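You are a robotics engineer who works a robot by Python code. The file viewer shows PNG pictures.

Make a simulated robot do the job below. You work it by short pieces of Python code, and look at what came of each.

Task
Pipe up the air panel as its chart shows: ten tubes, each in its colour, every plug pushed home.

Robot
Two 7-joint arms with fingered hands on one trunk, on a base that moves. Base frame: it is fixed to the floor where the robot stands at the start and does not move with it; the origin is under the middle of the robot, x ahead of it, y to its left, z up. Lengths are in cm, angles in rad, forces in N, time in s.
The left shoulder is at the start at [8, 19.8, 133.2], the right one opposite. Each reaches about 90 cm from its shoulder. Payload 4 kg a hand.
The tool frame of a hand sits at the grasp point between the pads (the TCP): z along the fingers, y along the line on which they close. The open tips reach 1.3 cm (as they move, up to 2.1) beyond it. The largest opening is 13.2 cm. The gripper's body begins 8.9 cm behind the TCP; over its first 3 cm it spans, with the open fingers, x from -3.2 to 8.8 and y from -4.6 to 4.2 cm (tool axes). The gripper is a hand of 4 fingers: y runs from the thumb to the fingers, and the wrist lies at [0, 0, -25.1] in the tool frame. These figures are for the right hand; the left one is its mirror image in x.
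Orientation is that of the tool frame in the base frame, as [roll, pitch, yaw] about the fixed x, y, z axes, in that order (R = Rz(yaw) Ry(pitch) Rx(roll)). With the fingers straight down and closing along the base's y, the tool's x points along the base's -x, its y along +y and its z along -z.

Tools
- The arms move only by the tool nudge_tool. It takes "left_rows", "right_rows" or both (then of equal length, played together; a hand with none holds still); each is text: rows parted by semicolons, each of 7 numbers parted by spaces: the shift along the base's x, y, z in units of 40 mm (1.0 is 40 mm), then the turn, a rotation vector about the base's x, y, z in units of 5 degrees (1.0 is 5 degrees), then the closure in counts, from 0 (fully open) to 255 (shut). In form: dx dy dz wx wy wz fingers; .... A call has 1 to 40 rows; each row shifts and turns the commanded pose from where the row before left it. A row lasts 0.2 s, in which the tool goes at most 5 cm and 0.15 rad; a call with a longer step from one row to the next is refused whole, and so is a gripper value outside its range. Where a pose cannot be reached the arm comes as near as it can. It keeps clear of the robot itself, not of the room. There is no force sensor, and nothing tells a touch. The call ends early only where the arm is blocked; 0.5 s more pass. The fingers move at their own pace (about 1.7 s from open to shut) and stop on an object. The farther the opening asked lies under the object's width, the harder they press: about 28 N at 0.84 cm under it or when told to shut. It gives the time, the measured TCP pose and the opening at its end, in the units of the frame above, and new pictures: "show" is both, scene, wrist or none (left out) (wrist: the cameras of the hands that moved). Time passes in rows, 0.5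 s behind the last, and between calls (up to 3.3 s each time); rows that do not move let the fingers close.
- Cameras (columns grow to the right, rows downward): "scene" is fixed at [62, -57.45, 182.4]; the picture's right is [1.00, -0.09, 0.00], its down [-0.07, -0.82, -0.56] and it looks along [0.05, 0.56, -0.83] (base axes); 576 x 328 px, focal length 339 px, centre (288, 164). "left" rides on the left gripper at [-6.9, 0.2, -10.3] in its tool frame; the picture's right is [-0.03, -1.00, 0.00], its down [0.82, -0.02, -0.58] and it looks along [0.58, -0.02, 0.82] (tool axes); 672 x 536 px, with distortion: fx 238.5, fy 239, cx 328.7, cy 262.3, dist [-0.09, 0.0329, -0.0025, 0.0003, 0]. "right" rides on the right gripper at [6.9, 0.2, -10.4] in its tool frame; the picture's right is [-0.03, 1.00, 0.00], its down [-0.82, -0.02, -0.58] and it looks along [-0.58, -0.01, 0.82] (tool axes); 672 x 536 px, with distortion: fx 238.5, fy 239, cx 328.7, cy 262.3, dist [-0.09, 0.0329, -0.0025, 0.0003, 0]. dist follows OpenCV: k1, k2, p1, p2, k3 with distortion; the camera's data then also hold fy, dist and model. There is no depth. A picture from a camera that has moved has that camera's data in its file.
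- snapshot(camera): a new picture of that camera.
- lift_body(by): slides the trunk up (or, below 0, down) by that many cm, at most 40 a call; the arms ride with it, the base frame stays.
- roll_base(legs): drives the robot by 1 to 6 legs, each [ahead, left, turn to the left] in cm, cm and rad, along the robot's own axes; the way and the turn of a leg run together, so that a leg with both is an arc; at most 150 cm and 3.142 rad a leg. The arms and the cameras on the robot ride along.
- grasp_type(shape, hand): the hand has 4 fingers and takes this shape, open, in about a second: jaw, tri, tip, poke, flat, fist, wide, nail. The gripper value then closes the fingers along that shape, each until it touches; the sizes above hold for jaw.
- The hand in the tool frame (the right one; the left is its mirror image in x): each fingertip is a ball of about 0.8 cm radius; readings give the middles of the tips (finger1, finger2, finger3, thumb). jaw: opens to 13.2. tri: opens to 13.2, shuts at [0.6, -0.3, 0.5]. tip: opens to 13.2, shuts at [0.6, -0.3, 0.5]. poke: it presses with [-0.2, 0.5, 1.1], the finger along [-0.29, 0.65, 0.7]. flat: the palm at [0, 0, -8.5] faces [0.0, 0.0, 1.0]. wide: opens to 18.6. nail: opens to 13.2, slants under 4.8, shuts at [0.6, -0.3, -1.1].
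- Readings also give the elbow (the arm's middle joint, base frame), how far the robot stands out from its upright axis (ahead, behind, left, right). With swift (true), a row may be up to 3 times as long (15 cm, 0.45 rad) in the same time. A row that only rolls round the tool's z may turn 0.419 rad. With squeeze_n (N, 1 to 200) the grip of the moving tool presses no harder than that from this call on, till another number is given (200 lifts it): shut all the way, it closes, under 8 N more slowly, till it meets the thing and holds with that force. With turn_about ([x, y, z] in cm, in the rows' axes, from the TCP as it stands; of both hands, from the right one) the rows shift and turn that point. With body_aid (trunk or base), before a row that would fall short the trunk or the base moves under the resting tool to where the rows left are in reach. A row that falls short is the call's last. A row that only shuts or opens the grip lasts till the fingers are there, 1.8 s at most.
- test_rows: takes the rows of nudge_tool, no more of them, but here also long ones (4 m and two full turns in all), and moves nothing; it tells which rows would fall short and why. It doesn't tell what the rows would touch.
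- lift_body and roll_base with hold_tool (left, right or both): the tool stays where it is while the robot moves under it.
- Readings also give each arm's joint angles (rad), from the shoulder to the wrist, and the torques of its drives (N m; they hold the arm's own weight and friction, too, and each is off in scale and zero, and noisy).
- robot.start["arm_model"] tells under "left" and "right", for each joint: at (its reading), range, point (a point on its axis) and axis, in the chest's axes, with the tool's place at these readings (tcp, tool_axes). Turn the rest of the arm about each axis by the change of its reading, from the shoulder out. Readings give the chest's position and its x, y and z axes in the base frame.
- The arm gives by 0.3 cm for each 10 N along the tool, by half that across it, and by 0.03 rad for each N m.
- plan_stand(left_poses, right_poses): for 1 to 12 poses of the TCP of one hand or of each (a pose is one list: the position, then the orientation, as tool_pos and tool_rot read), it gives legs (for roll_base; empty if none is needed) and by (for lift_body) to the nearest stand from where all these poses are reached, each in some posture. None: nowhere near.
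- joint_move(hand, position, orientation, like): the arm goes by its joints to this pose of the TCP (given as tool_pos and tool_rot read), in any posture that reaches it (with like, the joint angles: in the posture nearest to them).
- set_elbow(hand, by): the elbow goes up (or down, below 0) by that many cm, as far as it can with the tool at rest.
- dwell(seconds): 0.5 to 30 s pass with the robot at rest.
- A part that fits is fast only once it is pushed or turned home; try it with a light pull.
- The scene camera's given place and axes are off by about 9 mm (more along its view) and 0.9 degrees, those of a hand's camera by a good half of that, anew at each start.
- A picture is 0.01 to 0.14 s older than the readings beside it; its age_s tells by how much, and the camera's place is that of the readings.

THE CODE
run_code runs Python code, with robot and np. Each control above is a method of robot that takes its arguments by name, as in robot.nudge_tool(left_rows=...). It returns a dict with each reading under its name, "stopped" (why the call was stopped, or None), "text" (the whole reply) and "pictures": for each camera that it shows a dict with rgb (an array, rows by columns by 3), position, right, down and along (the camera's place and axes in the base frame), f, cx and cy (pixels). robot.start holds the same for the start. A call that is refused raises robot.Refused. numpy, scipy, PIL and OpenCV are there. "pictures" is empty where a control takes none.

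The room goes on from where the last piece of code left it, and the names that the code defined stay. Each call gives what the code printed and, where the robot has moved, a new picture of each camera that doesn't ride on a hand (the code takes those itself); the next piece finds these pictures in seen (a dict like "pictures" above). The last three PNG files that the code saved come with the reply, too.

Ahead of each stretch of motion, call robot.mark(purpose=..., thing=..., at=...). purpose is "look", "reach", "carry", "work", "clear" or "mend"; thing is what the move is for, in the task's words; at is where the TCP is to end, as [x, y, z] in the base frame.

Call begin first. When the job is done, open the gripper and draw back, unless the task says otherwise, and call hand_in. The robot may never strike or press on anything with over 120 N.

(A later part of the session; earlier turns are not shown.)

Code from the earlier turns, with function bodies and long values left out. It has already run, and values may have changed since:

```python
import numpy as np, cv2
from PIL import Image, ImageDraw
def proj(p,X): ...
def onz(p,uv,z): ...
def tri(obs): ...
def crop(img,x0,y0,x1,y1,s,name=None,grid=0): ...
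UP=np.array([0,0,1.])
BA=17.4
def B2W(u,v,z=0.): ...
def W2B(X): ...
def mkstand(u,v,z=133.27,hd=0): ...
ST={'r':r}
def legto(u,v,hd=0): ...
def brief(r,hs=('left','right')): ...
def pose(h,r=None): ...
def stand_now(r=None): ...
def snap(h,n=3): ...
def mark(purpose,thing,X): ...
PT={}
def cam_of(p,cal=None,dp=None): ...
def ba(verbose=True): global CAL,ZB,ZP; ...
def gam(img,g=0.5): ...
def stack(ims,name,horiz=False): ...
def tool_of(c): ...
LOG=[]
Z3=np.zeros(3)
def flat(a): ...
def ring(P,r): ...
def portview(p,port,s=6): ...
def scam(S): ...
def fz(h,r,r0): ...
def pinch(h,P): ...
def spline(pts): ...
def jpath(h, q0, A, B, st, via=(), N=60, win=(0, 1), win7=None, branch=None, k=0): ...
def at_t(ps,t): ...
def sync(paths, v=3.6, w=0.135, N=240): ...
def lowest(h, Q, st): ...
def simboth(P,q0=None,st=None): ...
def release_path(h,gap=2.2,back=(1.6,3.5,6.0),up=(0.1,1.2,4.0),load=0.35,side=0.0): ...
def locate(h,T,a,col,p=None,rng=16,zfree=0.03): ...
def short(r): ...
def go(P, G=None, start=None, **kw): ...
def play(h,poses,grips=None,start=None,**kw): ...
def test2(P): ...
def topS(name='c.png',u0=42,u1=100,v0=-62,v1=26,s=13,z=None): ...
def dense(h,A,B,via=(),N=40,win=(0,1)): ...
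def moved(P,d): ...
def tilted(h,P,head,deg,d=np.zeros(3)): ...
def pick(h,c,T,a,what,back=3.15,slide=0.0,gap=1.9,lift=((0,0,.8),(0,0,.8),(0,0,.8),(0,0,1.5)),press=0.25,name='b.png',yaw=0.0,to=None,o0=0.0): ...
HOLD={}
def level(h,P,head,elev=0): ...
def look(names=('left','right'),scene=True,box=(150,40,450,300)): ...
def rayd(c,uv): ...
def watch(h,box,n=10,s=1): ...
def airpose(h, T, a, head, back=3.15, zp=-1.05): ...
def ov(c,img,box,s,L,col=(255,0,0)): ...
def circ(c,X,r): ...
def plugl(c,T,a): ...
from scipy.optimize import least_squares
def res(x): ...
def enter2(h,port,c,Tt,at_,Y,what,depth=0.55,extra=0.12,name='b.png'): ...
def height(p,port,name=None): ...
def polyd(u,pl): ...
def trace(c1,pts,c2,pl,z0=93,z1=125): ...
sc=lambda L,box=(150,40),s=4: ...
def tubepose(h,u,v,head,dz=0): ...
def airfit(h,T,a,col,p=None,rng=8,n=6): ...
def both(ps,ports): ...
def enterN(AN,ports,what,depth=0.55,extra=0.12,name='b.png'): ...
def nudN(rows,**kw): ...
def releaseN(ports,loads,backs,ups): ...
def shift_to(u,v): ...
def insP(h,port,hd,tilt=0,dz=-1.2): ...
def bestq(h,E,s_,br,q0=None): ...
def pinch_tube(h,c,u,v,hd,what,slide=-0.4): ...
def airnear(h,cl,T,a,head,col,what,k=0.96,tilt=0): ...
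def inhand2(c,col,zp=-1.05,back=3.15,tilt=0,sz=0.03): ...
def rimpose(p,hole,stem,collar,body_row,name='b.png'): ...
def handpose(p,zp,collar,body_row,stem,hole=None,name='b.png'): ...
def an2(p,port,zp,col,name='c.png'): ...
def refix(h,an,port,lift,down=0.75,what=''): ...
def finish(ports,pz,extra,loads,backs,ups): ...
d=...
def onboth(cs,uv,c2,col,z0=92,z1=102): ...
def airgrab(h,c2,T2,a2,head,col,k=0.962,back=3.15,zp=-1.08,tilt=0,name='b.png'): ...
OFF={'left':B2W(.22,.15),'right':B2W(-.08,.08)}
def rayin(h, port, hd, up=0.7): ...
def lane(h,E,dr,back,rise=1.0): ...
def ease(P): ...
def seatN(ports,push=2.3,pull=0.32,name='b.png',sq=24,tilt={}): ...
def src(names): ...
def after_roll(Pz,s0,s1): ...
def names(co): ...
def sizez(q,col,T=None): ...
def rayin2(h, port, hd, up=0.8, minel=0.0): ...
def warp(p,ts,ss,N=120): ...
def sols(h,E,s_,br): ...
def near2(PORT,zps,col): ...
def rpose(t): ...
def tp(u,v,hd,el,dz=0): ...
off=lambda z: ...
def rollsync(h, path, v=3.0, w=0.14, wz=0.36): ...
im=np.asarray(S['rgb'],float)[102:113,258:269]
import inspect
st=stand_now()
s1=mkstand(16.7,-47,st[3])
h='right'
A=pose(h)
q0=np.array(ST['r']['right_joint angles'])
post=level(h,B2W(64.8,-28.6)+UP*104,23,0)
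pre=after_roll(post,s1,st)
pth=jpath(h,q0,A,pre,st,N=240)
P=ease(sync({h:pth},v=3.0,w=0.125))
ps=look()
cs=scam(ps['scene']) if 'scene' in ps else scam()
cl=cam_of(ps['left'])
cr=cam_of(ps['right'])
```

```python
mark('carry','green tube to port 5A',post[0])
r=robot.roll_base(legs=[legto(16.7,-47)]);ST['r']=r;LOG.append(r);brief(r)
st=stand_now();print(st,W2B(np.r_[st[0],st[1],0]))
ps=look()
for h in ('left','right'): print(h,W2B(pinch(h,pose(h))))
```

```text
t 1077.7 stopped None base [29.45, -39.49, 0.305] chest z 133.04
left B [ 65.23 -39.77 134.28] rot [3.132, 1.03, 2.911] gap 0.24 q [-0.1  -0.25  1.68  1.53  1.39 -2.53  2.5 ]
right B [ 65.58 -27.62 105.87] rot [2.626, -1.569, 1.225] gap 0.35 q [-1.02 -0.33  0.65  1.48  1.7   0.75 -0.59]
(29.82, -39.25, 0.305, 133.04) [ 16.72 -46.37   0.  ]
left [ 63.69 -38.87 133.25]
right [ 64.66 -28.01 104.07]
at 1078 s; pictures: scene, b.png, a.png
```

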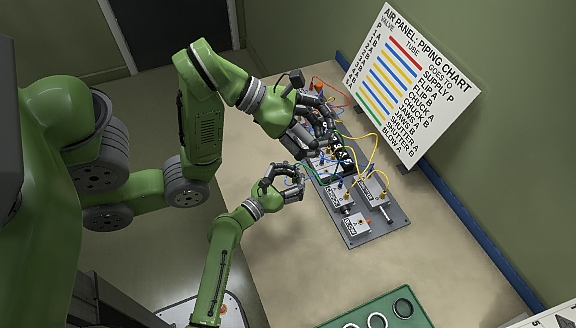

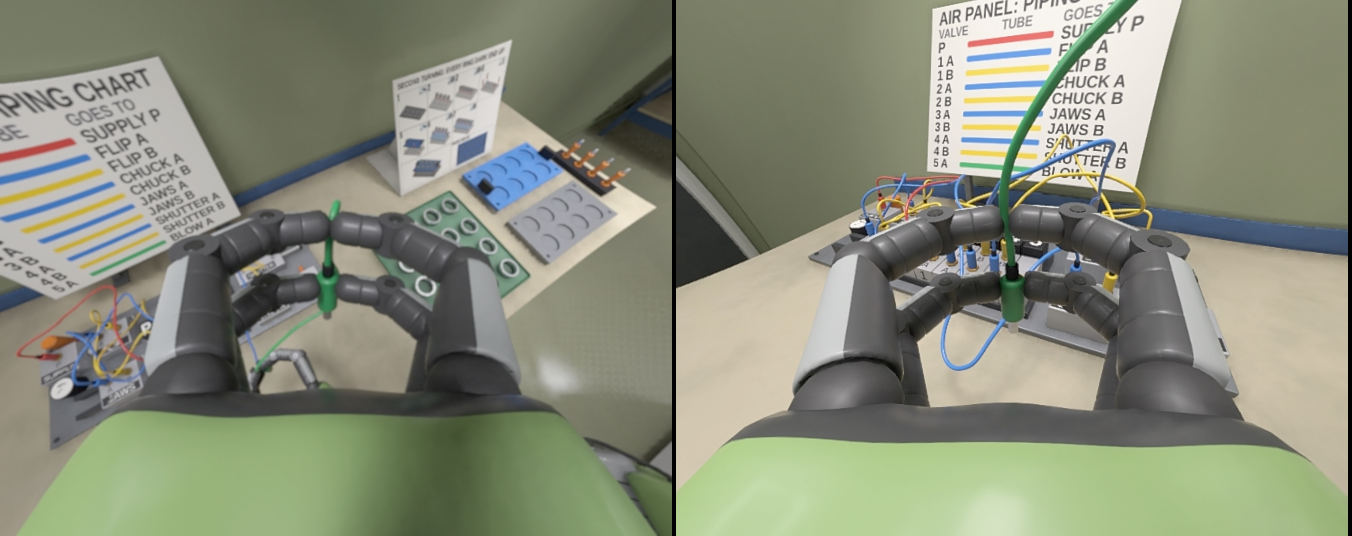

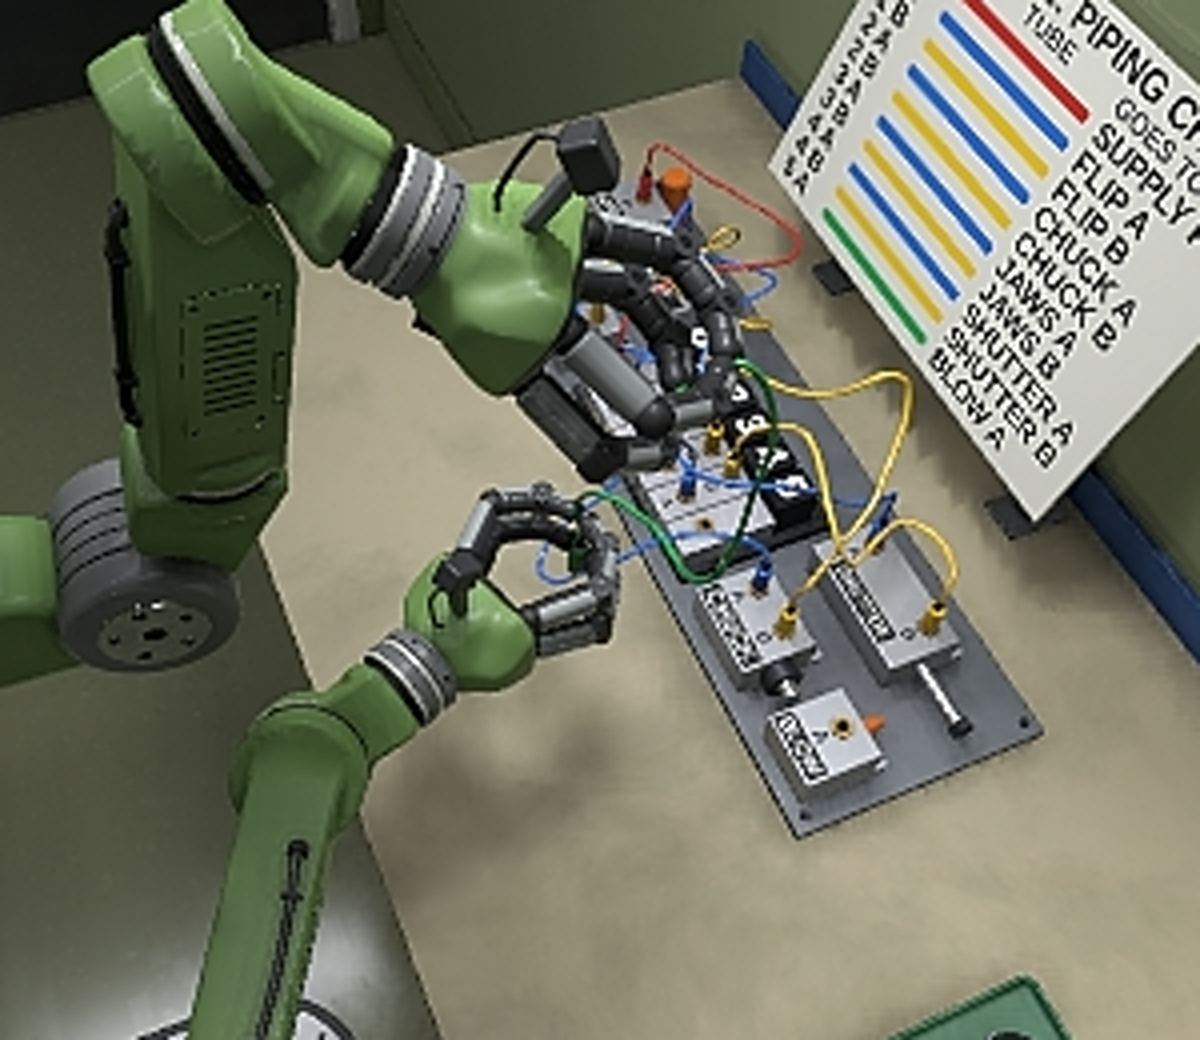

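```python
pR=snap('right',6);cr=cam_of(pR)
cs=scam(ps['scene'])
def sc(x,y): return (150+x/4,40+y/4)
T7=[(545,575),(560,581),(600,567),(640,551),(680,538),(720,534),(750,538),(764,555)]
T7b=[(543,555),(570,522),(610,487),(640,440),(655,405)]
T4=[(688,470),(683,452),(672,447),(680,462),(700,476),(740,484),(780,487),(830,497),(870,502),(890,497)]
im=Image.fromarray(gam(pR['rgb'],.7)[120:390,240:480]).resize((1200,1350),Image.LANCZOS)
from PIL import ImageDraw
d=ImageDraw.Draw(im)
for L,col,zs in ((T7,(255,0,0),(90,93,96,99,102)),(T7b,(255,0,255),(90,93,96,99,102)),(T4[2:8],(0,255,255),(100,103,106,109,112))):
    for p_ in L:
        pts=[(proj(cr,onz(cs,sc(*p_),z))-[240,120]+.5)*5 for z in zs]
        d.line([tuple(q) for q in pts],fill=col)
        for q,z in zip(pts,zs): d.text(tuple(q),str(z),fill=col)
im.save('b.png')
for p_ in T7+T7b: print(p_,[W2B(onz(cs,sc(*p_),z)).round(1).tolist() for z in (93,96,99,102)])
for p_ in T4: print(p_,[W2B(onz(cs,sc(*p_),z)).round(1).tolist() for z in (103,106,109,112)])
```

```text
Traceback (most recent call last):
  File "code358", line 7, in <module>
    im=Image.fromarray(gam(pR['rgb'],.7)[120:390,240:480]).resize((1200,1350),Image.LANCZOS)
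       ~~~~~~~~~~~~~~~^^^^^^^^^^^^^^^^^^^^^^^^^^^^^^^^^^^^
TypeError: Cannot handle this data type: (1, 1, 3), <f8
at 1078 s; pictures: none, as the robot has not moved
```

```python
im=Image.fromarray(np.clip(gam(pR['rgb'],.7)[120:390,240:480],0,255).astype(np.uint8)).resize((1200,1350),Image.LANCZOS)
from PIL import ImageDraw
d=ImageDraw.Draw(im)
for L,col,zs in ((T7,(255,0,0),(90,93,96,99,102)),(T7b,(255,0,255),(90,93,96,99,102)),(T4[2:8],(0,255,255),(100,103,106,109,112))):
    for p_ in L:
        pts=[(proj(cr,onz(cs,sc(*p_),z))-[240,120]+.5)*5 for z in zs]
        d.line([tuple(q) for q in pts],fill=col)
        for q,z in zip(pts,zs): d.text(tuple(q),str(z),fill=col)
im.save('b.png')
for p_ in T7+T7b: print(p_,[W2B(onz(cs,sc(*p_),z)).round(1).tolist() for z in (93,96,99,102)])
for p_ in T4: print(p_,[W2B(onz(cs,sc(*p_),z)).round(1).tolist() for z in (103,106,109,112)])
```

```text
(545, 575) [[64.4, -23.0, 93.0], [63.6, -24.7, 96.0], [62.9, -26.4, 99.0], [62.1, -28.0, 102.0]]
(560, 581) [[65.3, -24.0, 93.0], [64.5, -25.6, 96.0], [63.7, -27.2, 99.0], [62.9, -28.9, 102.0]]
(600, 567) [[68.7, -23.9, 93.0], [67.8, -25.6, 96.0], [66.9, -27.2, 99.0], [66.0, -28.9, 102.0]]
(640, 551) [[72.2, -23.7, 93.0], [71.2, -25.4, 96.0], [70.2, -27.0, 99.0], [69.2, -28.7, 102.0]]
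(680, 538) [[75.7, -23.8, 93.0], [74.5, -25.4, 96.0], [73.4, -27.1, 99.0], [72.3, -28.7, 102.0]]
(720, 534) [[78.8, -24.6, 93.0], [77.6, -26.2, 96.0], [76.4, -27.8, 99.0], [75.1, -29.4, 102.0]]
(750, 538) [[80.9, -25.8, 93.0], [79.6, -27.4, 96.0], [78.3, -29.0, 99.0], [77.0, -30.5, 102.0]]
(764, 555) [[81.2, -27.6, 93.0], [79.9, -29.1, 96.0], [78.6, -30.7, 99.0], [77.3, -32.2, 102.0]]
(543, 555) [[64.9, -21.3, 93.0], [64.2, -23.0, 96.0], [63.4, -24.7, 99.0], [62.6, -26.5, 102.0]]
(570, 522) [[68.1, -19.2, 93.0], [67.2, -21.0, 96.0], [66.4, -22.8, 99.0], [65.5, -24.6, 102.0]]
(610, 487) [[72.5, -17.2, 93.0], [71.5, -19.1, 96.0], [70.4, -20.9, 99.0], [69.4, -22.8, 102.0]]
(640, 440) [[76.7, -13.7, 93.0], [75.6, -15.7, 96.0], [74.4, -17.7, 99.0], [73.3, -19.7, 102.0]]
(655, 405) [[79.5, -10.8, 93.0], [78.2, -12.8, 96.0], [77.0, -14.9, 99.0], [75.7, -17.0, 102.0]]
(688, 470) [[75.0, -24.1, 103.0], [73.8, -25.9, 106.0], [72.5, -27.8, 109.0], [71.3, -29.6, 112.0]]
(683, 452) [[75.4, -22.5, 103.0], [74.1, -24.4, 106.0], [72.9, -26.3, 109.0], [71.6, -28.2, 112.0]]
(672, 447) [[74.8, -21.8, 103.0], [73.6, -23.7, 106.0], [72.3, -25.6, 109.0], [71.1, -27.6, 112.0]]
(680, 462) [[74.8, -23.2, 103.0], [73.5, -25.1, 106.0], [72.3, -27.0, 109.0], [71.1, -28.9, 112.0]]
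(700, 476) [[75.6, -24.9, 103.0], [74.3, -26.7, 106.0], [73.1, -28.5, 109.0], [71.8, -30.3, 112.0]]
(740, 484) [[78.0, -26.6, 103.0], [76.7, -28.4, 106.0], [75.3, -30.1, 109.0], [73.9, -31.9, 112.0]]
(780, 487) [[80.6, -27.9, 103.0], [79.2, -29.6, 106.0], [77.7, -31.3, 109.0], [76.3, -33.0, 112.0]]
(830, 497) [[83.6, -30.0, 103.0], [82.0, -31.6, 106.0], [80.5, -33.3, 109.0], [78.9, -34.9, 112.0]]
(870, 502) [[86.1, -31.5, 103.0], [84.4, -33.0, 106.0], [82.8, -34.6, 109.0], [81.1, -36.2, 112.0]]
(890, 497) [[87.7, -31.6, 103.0], [86.0, -33.2, 106.0], [84.2, -34.7, 109.0], [82.5, -36.3, 112.0]]
at 1078 s; pictures: b.png
```

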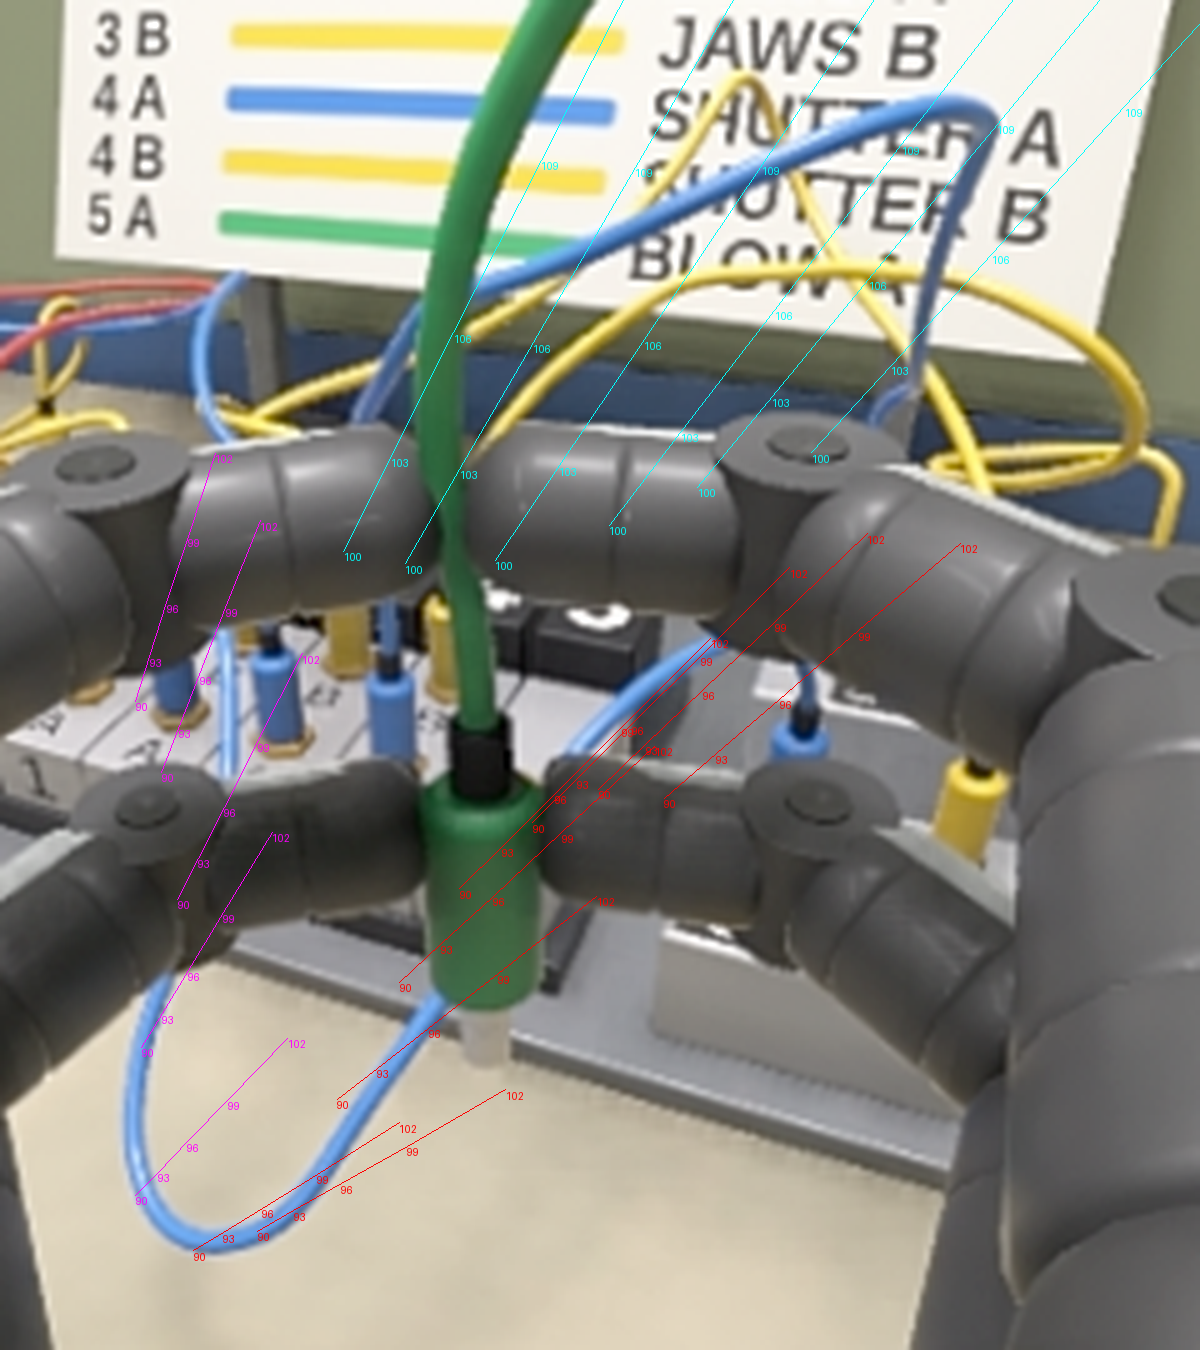

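```python
X,R=tool_of(cr)
def on_toolx(c,px,x0):
    X,R=tool_of(c);o=np.array(c['position']);Y=onz(c,px,o[2]-5) if px[1]>130 else None
    d=R.T@(Y-o);o_=R.T@(o-X);return o_+d*(x0-o_[0])/d[0]
def P5(x,y): return (x/5+240-.5,y/5+120-.5)
for nm,px,x0 in [('UR j1',P5(808,442),2.8),('UL j1',P5(95,463),2.8),('LR j1',P5(820,805),-0.8),('LL j1',P5(147,808),-0.8),('UR j2',(484,241),2.9),('LR tip',P5(600,825),-1.8),('LL tip',P5(365,830),-1.8),('LR mid',P5(950,900),-1.8),('LL mid',P5(30,930),-1.8)]:
    print(nm,np.round(on_toolx(cr,px,x0),2))
print(ST['r']['right_fingertips'])
for k in ('A4','A5','CA','CB','BL','B4'): print(k,W2B(PT[k]))
```

```text
UR j1 [ 2.8   2.74 -1.86]
UL j1 [ 2.8  -2.88 -2.03]
LR j1 [-0.8   3.36 -1.99]
LL j1 [-0.8  -3.1  -1.94]
UR j2 [ 2.9   4.6  -4.62]
LR tip [-1.8   1.39 -1.08]
LL tip [-1.8  -1.1  -1.13]
LR mid [-1.8   4.75 -2.28]
LL mid [-1.8  -4.31 -2.6 ]
[[1.75, 0.71, -0.95], [-1.78, 1.32, -1.03], [-1.85, -1.15, -1.15], [1.78, -0.97, -1.04]]
A4 [ 77.92 -19.82  92.96]
A5 [ 77.98 -23.23  92.95]
CA [ 79.37 -29.9   92.98]
CB [ 79.48 -33.9   92.96]
BL [ 79.63 -42.72  92.96]
B4 [ 82.03 -19.75  92.96]
at 1078 s; pictures: none, as the robot has not moved
```

```python
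Tt,at_,rr=inhand2(cr,'g',zp=-1.03);print(Tt,at_,rr,sizez(pR,'g'));HOLD['right']=(Tt,at_)
AR=pose('right');AL=pose('left');qR=np.array(ST['r']['right_joint angles']);qL=np.array(ST['r']['left_joint angles'])
E,dr=rayin2('right','A5',19,minel=0);pE=pinch('right',E);print(W2B(pE),W2B(dr),OFF)
viaR=[B2W(68.5,-25.3)+UP*102.2,B2W(72,-23.9)+UP*100.3,B2W(75,-23.8)+UP*98.8,pE-dr*.6]
pr=jpath('right',qR,AR,E,st,via=viaR,win=(0,.6),N=240)
for (u,v,z,hd,el) in [(69,-37,121,-30,31),(70,-37,121,-30,24),(70,-36,123,-30,24)]:
    WL=level('left',B2W(u,v)+UP*z,hd,el)
    pl=jpath('left',qL,AL,WL,st,N=240)
    P=ease(sync({'right':pr,'left':pl},v=2.2,w=0.1))
    print((u,v,z,hd,el),len(P['left']),[round(float(np.linalg.norm(pinch('left',a)-pinch('right',b))),1) for a,b in zip(P['left'],P['right'])])
    simboth(P)
for Pz in P['right']: print(W2B(pinch('right',Pz)),np.round(np.degrees(np.arctan2(Pz[1][1,2],Pz[1][0,2]))-BA,1),np.round(np.degrees(np.arcsin(-Pz[1][2,2])),1))
```

```text
[-5.23  0.15 -1.37] [-1.    0.01 -0.1 ] [-0.18  0.07 -0.3   0.    0.04 -0.04] (array([-2.03,  0.13, -1.13]), array([-1.  ,  0.01, -0.09]), array([-0.17,  0.11, -0.27, -0.  ,  0.08, -0.06]))
[ 77.61 -23.12  97.19] [ 0.74  0.28 -1.  ] {'left': array([0.1 , 0.08, 0.  ]), 'right': array([-0.1 ,  0.05,  0.  ])}
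(69, -37, 121, -30, 31) 9 [30.7, 30.4, 30.1, 29.9, 29.6, 29.2, 28.9, 28.8, 28.9]
 right 9 err 0.00 end [-0.85  0.26  0.26  1.    1.33  0.59 -0.04] margin [0.87 0.91 0.72 0.97 1.24 2.14 2.53] minJ6 0.59 step 0.12
    over bench, panel [5.6 1. ]
 left 9 err 0.01 end [-0.02 -0.24  1.11  1.83  1.17 -2.14  2.11] margin [1.78 0.9  0.05 0.73 1.48 0.37 0.54] minJ6 2.14 step 0.08
    over bench, panel [19.3 99. ]
  arms gap min 5.1 at 0, end 7.8; plugs apart max 30.7
(70, -37, 121, -30, 24) 9 [30.7, 30.4, 30.1, 29.8, 29.5, 29.0, 28.6, 28.6, 28.6]
 right 9 err 0.00 end [-0.85  0.26  0.26  1.    1.33  0.59 -0.04] margin [0.87 0.91 0.72 0.97 1.24 2.14 2.53] minJ6 0.59 step 0.12
    over bench, panel [5.6 1. ]
 left 9 err 0.01 end [ 0.01 -0.24  0.98  1.94  1.11 -1.93  1.97] margin [1.79 0.91 0.07 0.63 1.48 0.38 0.55] minJ6 1.93 step 0.09
    over bench, panel [19.5 99. ]
  arms gap min 5.0 at 0, end 8.1; plugs apart max 30.7
(70, -36, 123, -30, 24) 9 [30.9, 30.7, 30.6, 30.5, 30.3, 30.0, 29.7, 29.8, 29.8]
 right 9 err 0.00 end [-0.85  0.26  0.26  1.    1.33  0.59 -0.04] margin [0.87 0.91 0.72 0.97 1.24 2.14 2.53] minJ6 0.59 step 0.12
    over bench, panel [5.6 1. ]
 left 9 err 0.00 end [ 0.05 -0.22  1.05  1.89  1.18 -2.    2.01] margin [1.79 0.91 0.06 0.68 1.47 0.38 0.55] minJ6 2.00 step 0.08
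    over bench, panel [18.7 99. ]
  arms gap min 5.1 at 0, end 8.1; plugs apart max 30.9
[ 66.15 -26.79 103.38] 22.9 -1.5
[ 67.71 -25.75 102.6 ] 22.7 -2.8
[ 69.33 -24.87 101.76] 22.8 -3.8
[ 70.97 -24.16 100.86] 23.0 -4.5
[ 72.69 -23.84  99.94] 22.9 -4.4
[ 74.43 -23.84  99.08] 21.7 -3.1
[ 76.19 -23.57  98.32] 20.7 -1.8
[ 77.1  -23.29  97.59] 20.0 -0.0
[ 77.61 -23.12  97.19] 20.0 -0.0
at 1078 s; pictures: none, as the robot has not moved
```

```python
WL=level('left',B2W(66.5,-37)+UP*121.5,-30,27)
pl=jpath('left',qL,AL,WL,st,N=240)
P=ease(sync({'right':pr,'left':pl},v=1.8,w=0.1))
print(len(P['left']),[round(float(np.linalg.norm(pinch('left',a)-pinch('right',b))),1) for a,b in zip(P['left'],P['right'])])
simboth(P);assert test2(P)
mark('carry','green plug to port 5A',E[0])
go(P,start={'right':AR,'left':AL})
PORT={'right':'A5'}
ps,AN=near2(PORT,{'right':-1.03},'g')
```

```text
10 [30.9, 30.6, 30.4, 30.4, 30.3, 30.1, 29.9, 29.9, 30.0, 30.1]
 right 10 err 0.02 end [-0.85  0.26  0.27  1.    1.34  0.59 -0.05] margin [0.87 0.9  0.72 0.97 1.23 2.14 2.51] minJ6 0.59 step 0.11
    over bench, panel [5.7 1. ]
 left 10 err 0.01 end [-0.   -0.32  1.07  1.99  1.17 -2.09  2.09] margin [1.78 0.84 0.05 0.57 1.48 0.37 0.54] minJ6 2.09 step 0.07
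    over bench, panel [22.6 99. ]
  arms gap min 5.1 at 0, end 9.0; plugs apart max 30.9
['every row is in reach']
right t 1081.1 at [ 78.6  -22.64  98.93] err [ 0.04  0.16 -0.06] 0.3 deg gap 0.35 q [-0.86  0.24  0.32  0.97  1.34  0.59 -0.04]
left t 1081.1 at [ 68.04 -37.82 122.71] err [0.07 0.04 0.06] 0.3 deg gap 0.23 q [-0.   -0.32  1.07  2.    1.17 -2.09  2.09]
tip in tool [-5.2   0.16 -1.41] axis [-0.99  0.01 -0.11] res None
 port seen [0. 0.] 0.53 others [] | tip-port fwd -0.56 left 0.30 up 0.71 | lean fwd -6.4 left -0.2
at 1081 s; pictures: scene, c.png, b.png, a.png
```

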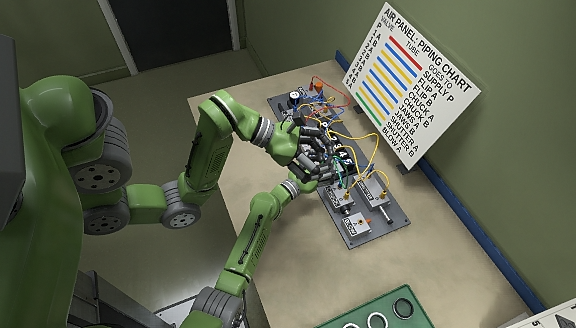

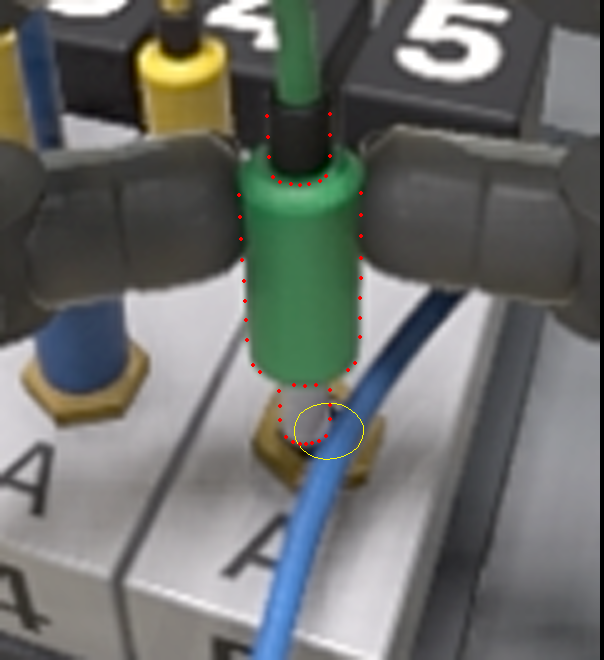

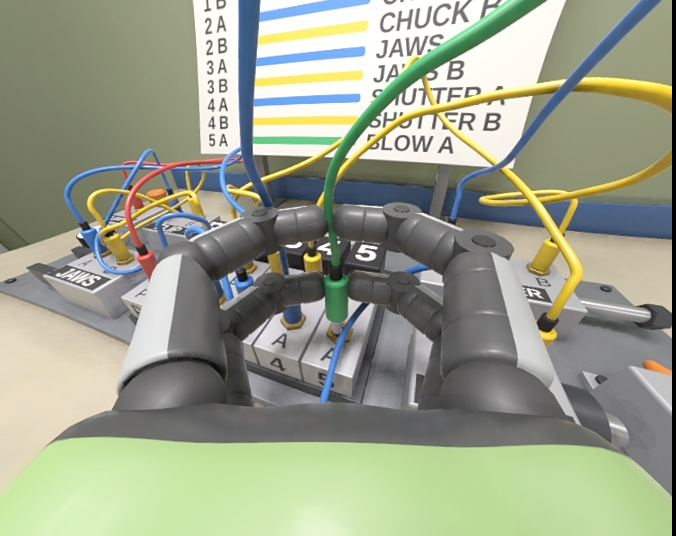

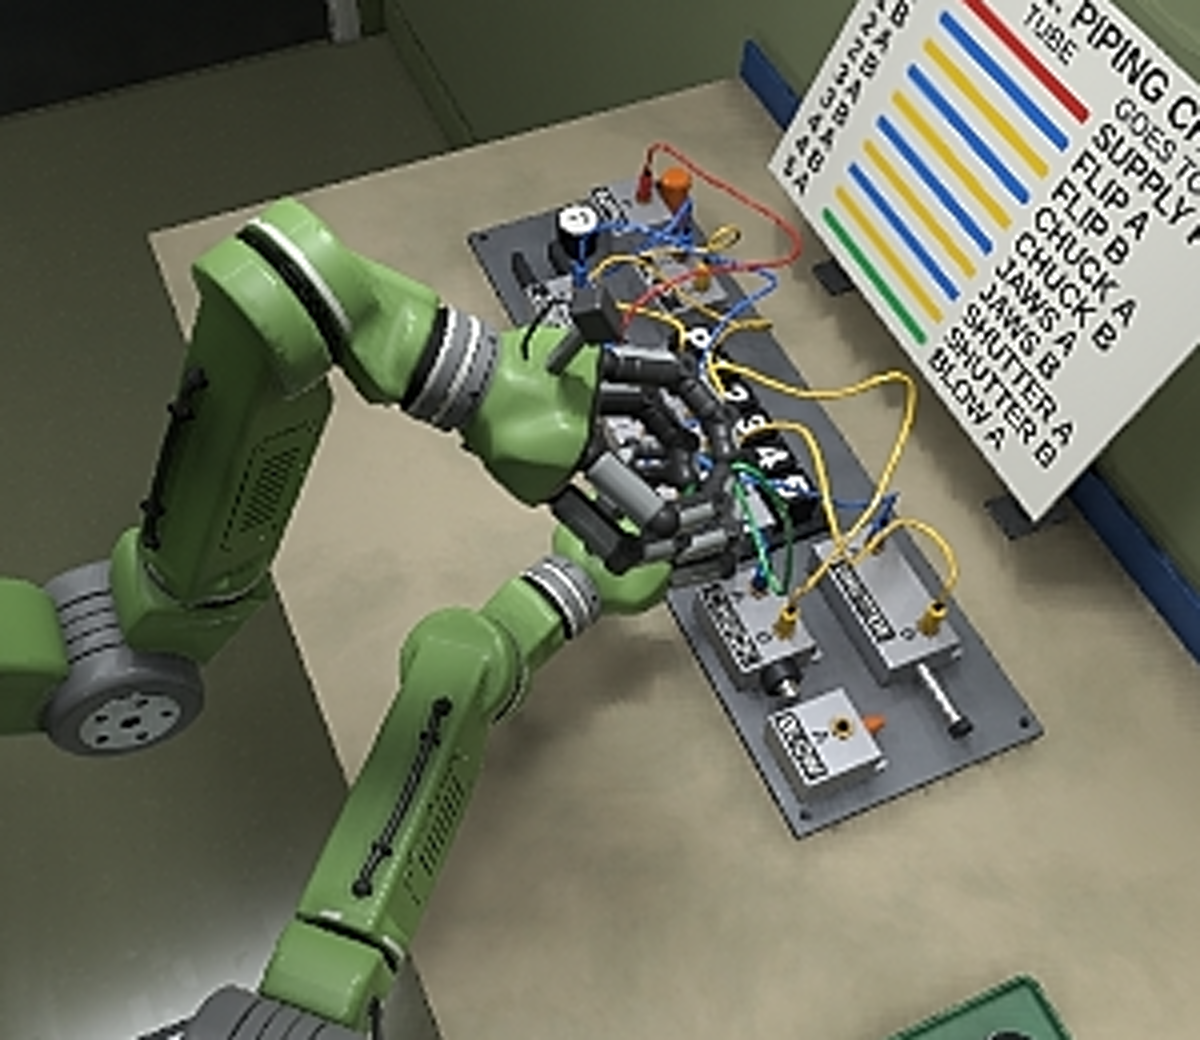

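```python
pR=snap('right',12);cr=cam_of(pR);pL=snap('left',12);cl=cam_of(pL)
print(proj(cl,PT['A5']),proj(cl,PT['CA']),proj(cr,PT['A5']),proj(cr,PT['CA']),proj(cr,PT['CA']+UP*4))
u=proj(cl,PT['A5'])
stack([crop(gam(pR['rgb'],.7),280,240,440,410,6,grid=10),crop(gam(pL['rgb'],.7),u[0]-60,u[1]-60,u[0]+100,u[1]+110,5)],'b.png',True)
print(fz('right',ST['r'],LOG[-2]))
```

```text
[220.74 332.03] [253.94 307.27] [341.35 330.7 ] [451.33 340.78] [472.92 292.81]
[10.76  5.   -0.1 ]
at 1081 s; pictures: b.png
```

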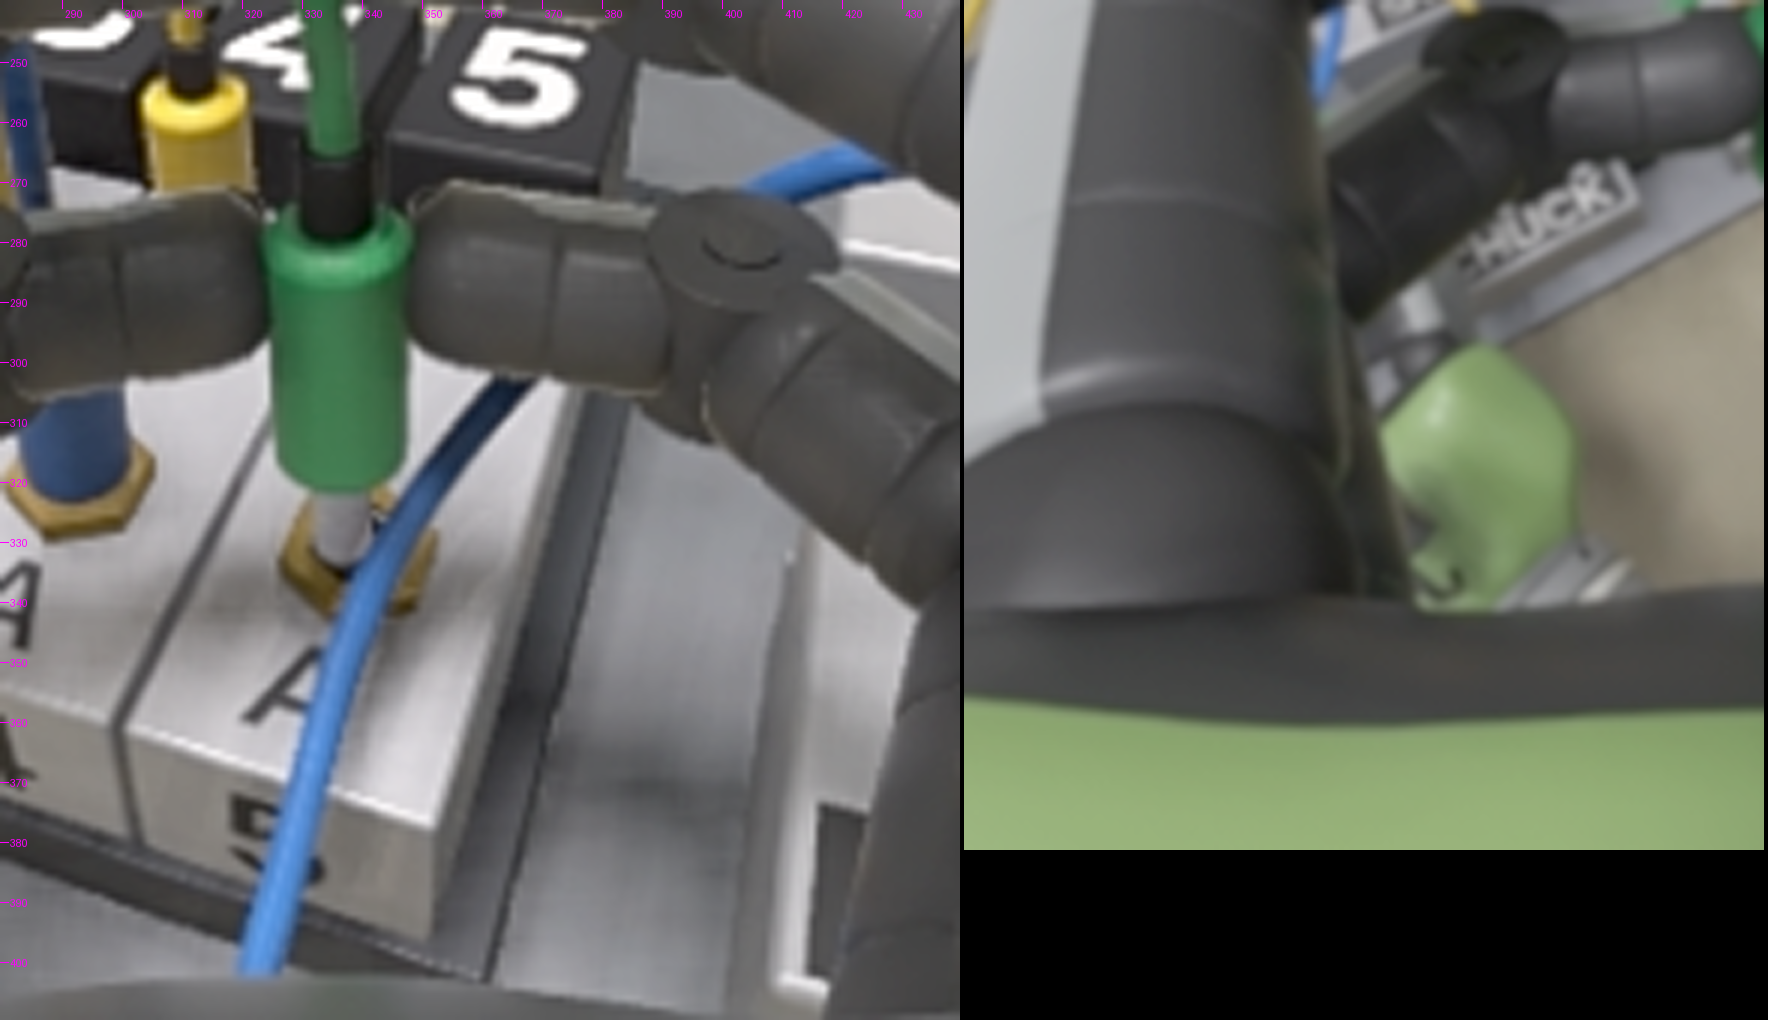

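```python
def hexfit(c,img,port,verts,box,s=16,name='b.png',r0=0.85):
    # verts: list of (px,py,level) level 0: top face, 1: foot
    Y0=PT[port]
    def V(x,z): return [Y0+np.r_[x[0],x[1],z]+x[2]*np.r_[np.cos(x[3]+k*np.pi/3),np.sin(x[3]+k*np.pi/3),0] for k in range(6)]
    def res(x):
        o=[]
        for px,py,l in verts:
            U=np.array([proj(c,v) for v in V(x,-0.4*l)]);d=U-[px,py];o+=list(d[np.argmin((d**2).sum(1))])
        return np.r_[o,(x[2]-r0)*10]
    best=min((least_squares(res,[0,0,r0,a]) for a in np.arange(0,1.05,.2)),key=lambda s_:s_.cost);x=best.x
    im=crop(gam(img,.7),*box,s);d=ImageDraw.Draw(im)
    for z,col in((0,(255,0,0)),(-.4,(255,0,255))):
        U=[tuple((proj(c,v)-box[:2]+.5)*s) for v in V(x,z)];d.line(U+U[:1],fill=col)
    U=[tuple((proj(c,v)-box[:2]+.5)*s) for v in ring(Y0+np.r_[x[0],x[1],0],.33)];d.line(U+U[:1],fill=(255,255,0))
    print(port,'offset B',W2B(np.r_[x[0],x[1],0]),'r %.2f ang %.0f'%(x[2],np.degrees(x[3])%60),np.round(best.fun,1));return Y0+np.r_[x[0],x[1],0],im
print(proj(cr,PT['A4']),proj(cr,PT['A5']))
crop(gam(pR['rgb'],.6),275,300,360,350,18,'b.png',grid=5)
```

```text
[293.83 317.85] [341.35 330.7 ]
at 1081 s; pictures: b.png
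```

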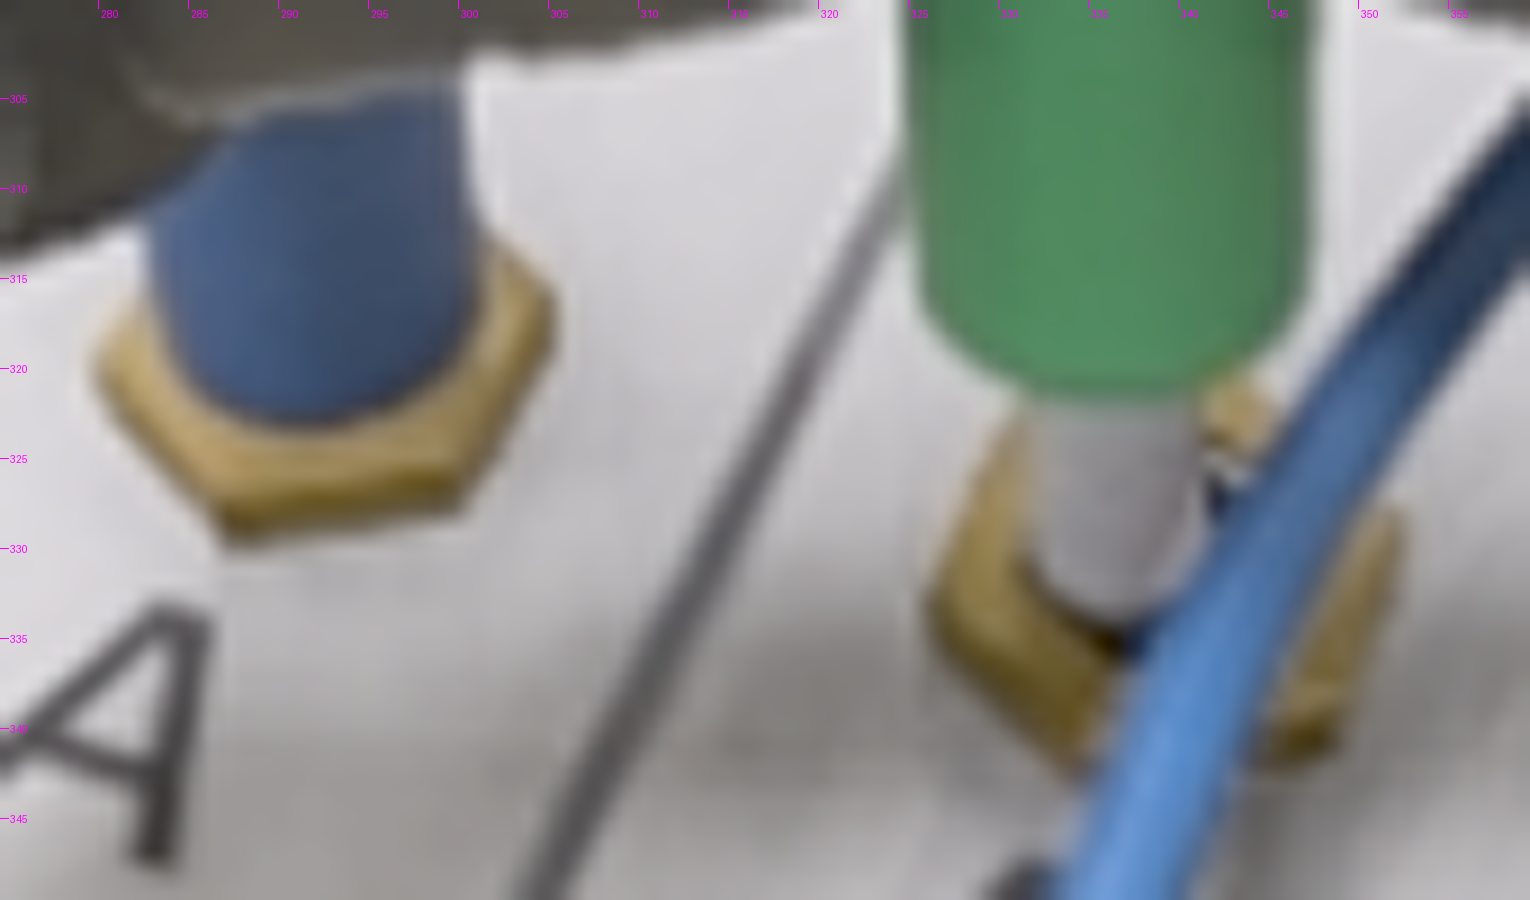

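```python
box=np.array([318,310,362,350])
Y5,im5=hexfit(cr,pR['rgb'],'A5',[(325.9,332.3,0),(352.7,328.1,0),(343.7,319.8,0),(348.7,338.7,0),(348.7,341.4,1),(325.9,334.8,1),(334.2,343.2,1)],box,r0=0.9)
Y4,im4=hexfit(cr,pR['rgb'],'A4',[(279.5,319.8,0),(305.4,315.9,0),(286.4,327.6,0),(287.2,330.2,1),(300.3,328.2,1),(305.4,318.5,1)],np.array([272,300,316,340]),r0=0.9)
an=an2(pR,'A5',-1.03,'g',name='c.png')
c_,Tt,at_,_=an;X,R=tool_of(c_);d=X+R@Tt-Y5;f_=flat(R[:,2]);l_=np.cross(UP,f_);print('fwd %.2f left %.2f up %.2f'%(d@f_,d@l_,d[2]))
stack([im4,im5],'b.png',True)
```

```text
A5 offset B [0.05 0.15 0.  ] r 0.88 ang 16 [-0.  -0.9 -0.  -0.4  0.1 -0.1 -0.3 -0.5 -0.4  0.7  0.2  0.4  0.4  0.8 -0.2]
A4 offset B [0.01 0.13 0.  ] r 0.88 ang 20 [-0.1 -0.4 -0.4 -0.7  0.1 -0.6  0.2  0.7  0.1  0.4  0.1  0.5 -0.2]
tip in tool [-5.2   0.16 -1.41] axis [-0.99  0.01 -0.11] res None
 port seen [0. 0.] 0.53 others [] | tip-port fwd -0.56 left 0.29 up 0.71 | lean fwd -6.4 left -0.2
fwd -0.65 left 0.17 up 0.71
at 1081 s; pictures: c.png, b.png
```

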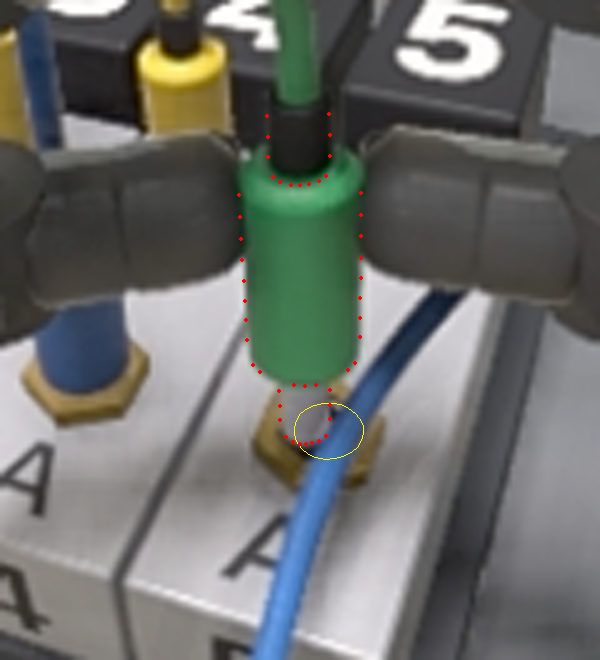

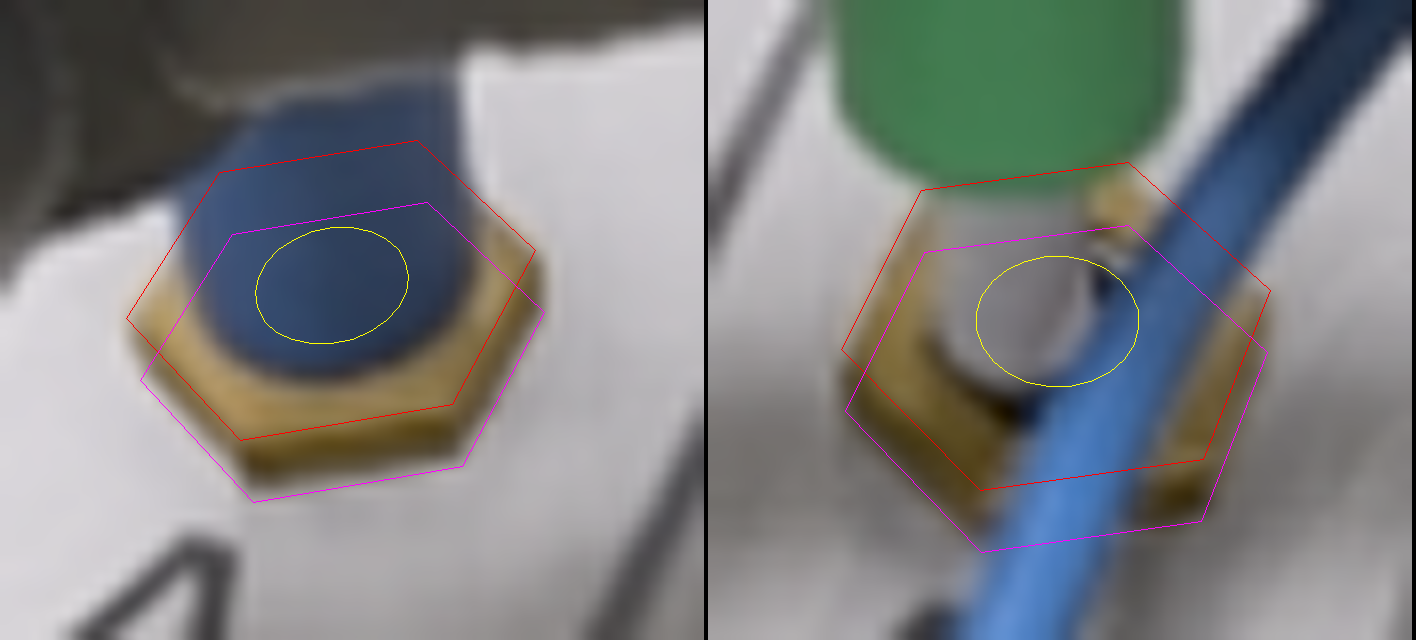

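```python
Y5=onz(cr,(339.3,330.3),ZP);print(W2B(Y5-PT['A5']))
AN={'right':(c_,Tt,at_,Y5)}
pe=enterN(AN,PORT,'green plug into port 5A',extra=0.1,depth=0.6)
p=snap('right',6);crop(gam(p['rgb'],.7),290,255,400,365,9,'c.png',grid=10)
```

```text
[-0.02  0.13  0.01]
right t 1082.6 at [ 79.24 -22.53  97.72] err [-0.02 -0.03  0.16] 0.1 deg gap 0.35 q [-0.85  0.29  0.25  0.94  1.25  0.58  0.05]
right force [-0.62  0.19 -2.05]  tip-port [-0.25 -0.02 -0.41]
at 1083 s; pictures: scene, b.png, c.png
```

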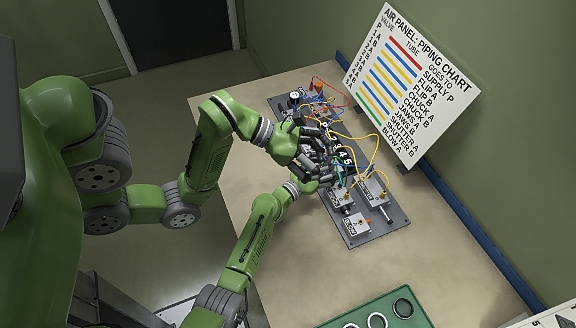

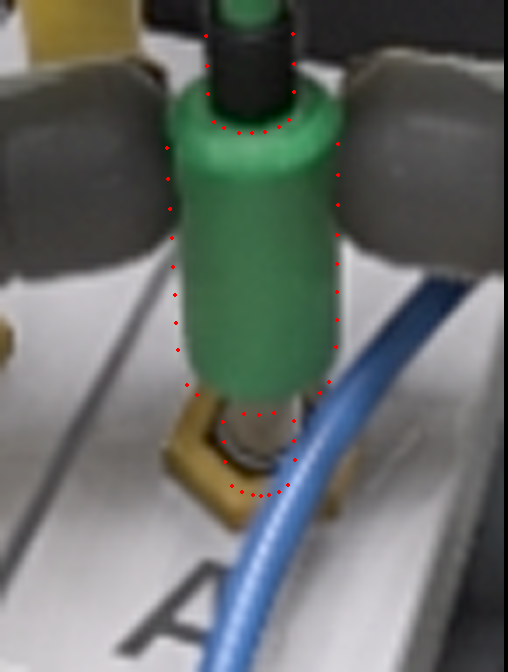

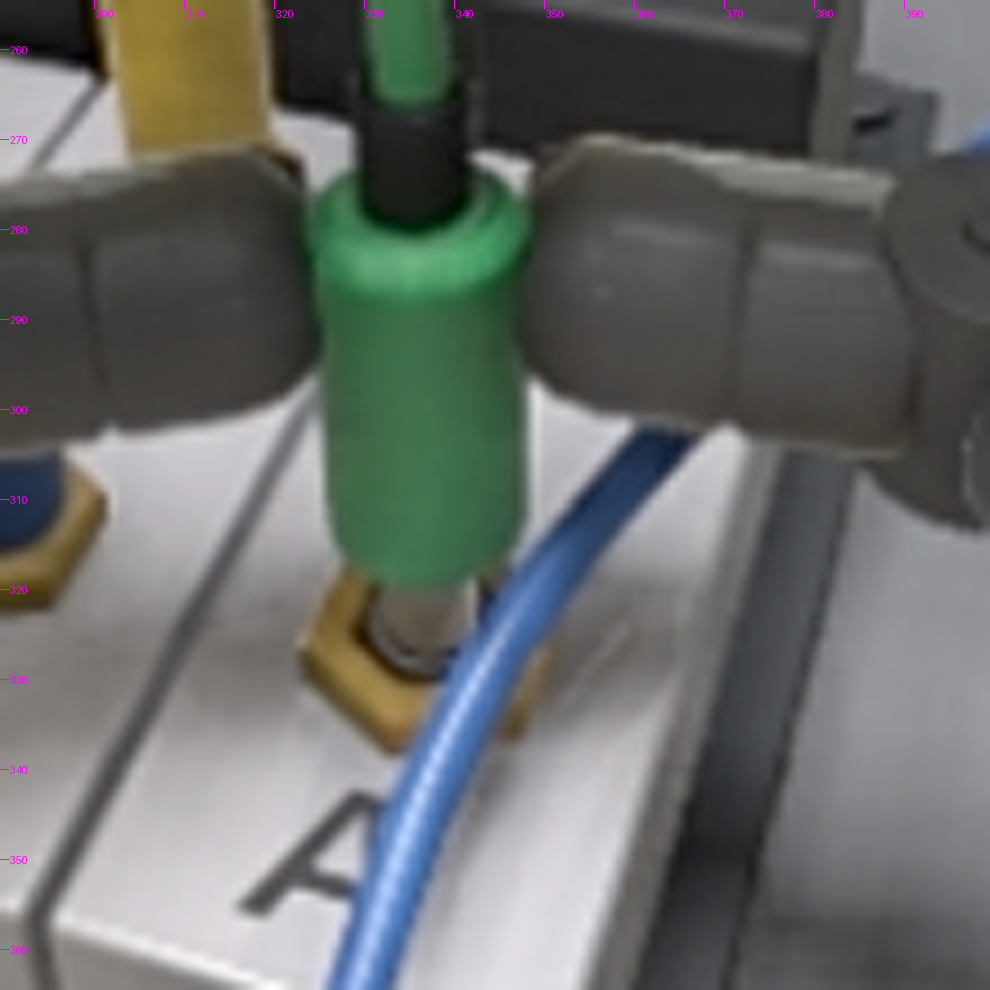

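```python
pz=seatN(PORT,push=2.25,pull=0.32)
```

```text
right push force [  2.58  -0.06 -18.18] went 0.89 give 1.36
right pull force [-0.85 -0.8   0.28] rose 0.06
at 1086 s; pictures: scene, b.png
```

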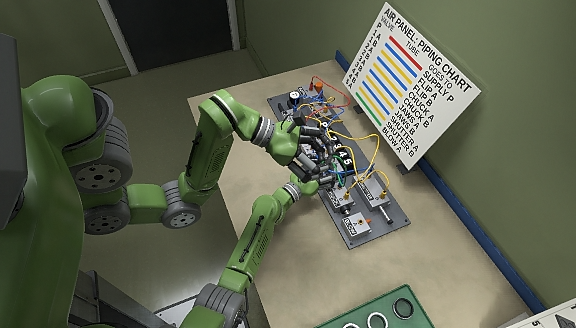

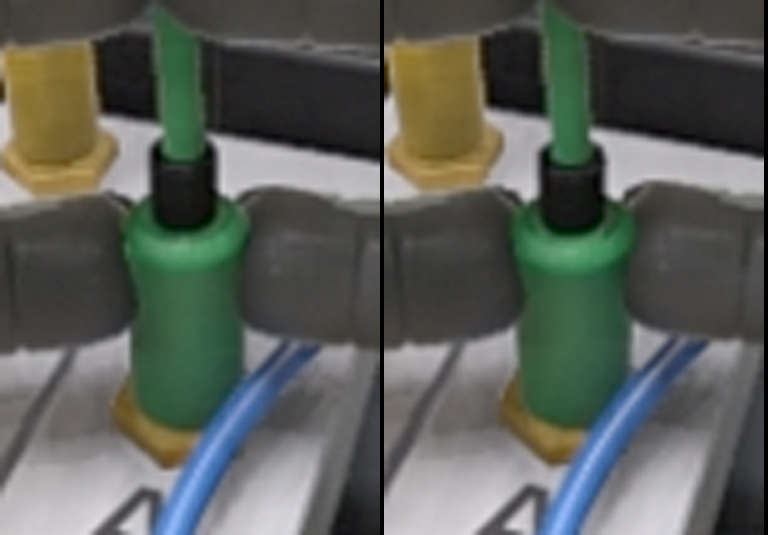

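```python
h='right'
r=nudN({h:[(UP*0.32,Z3,255)]})
p=snap(h,4);dz=tool_of(cam_of(p))[0][2]-tool_of(cam_of(pz[h]))[0][2];print(h,'pull',fz(h,r,ST['r0']),'rose %.2f'%dz)
stack([portview(pz[h],'A5',7),portview(p,'A5',7)],'b.png',True);pz2=p
```

```text
right pull [-2.62 -2.79  6.03] rose 0.07
at 1086 s; pictures: scene, b.png
```

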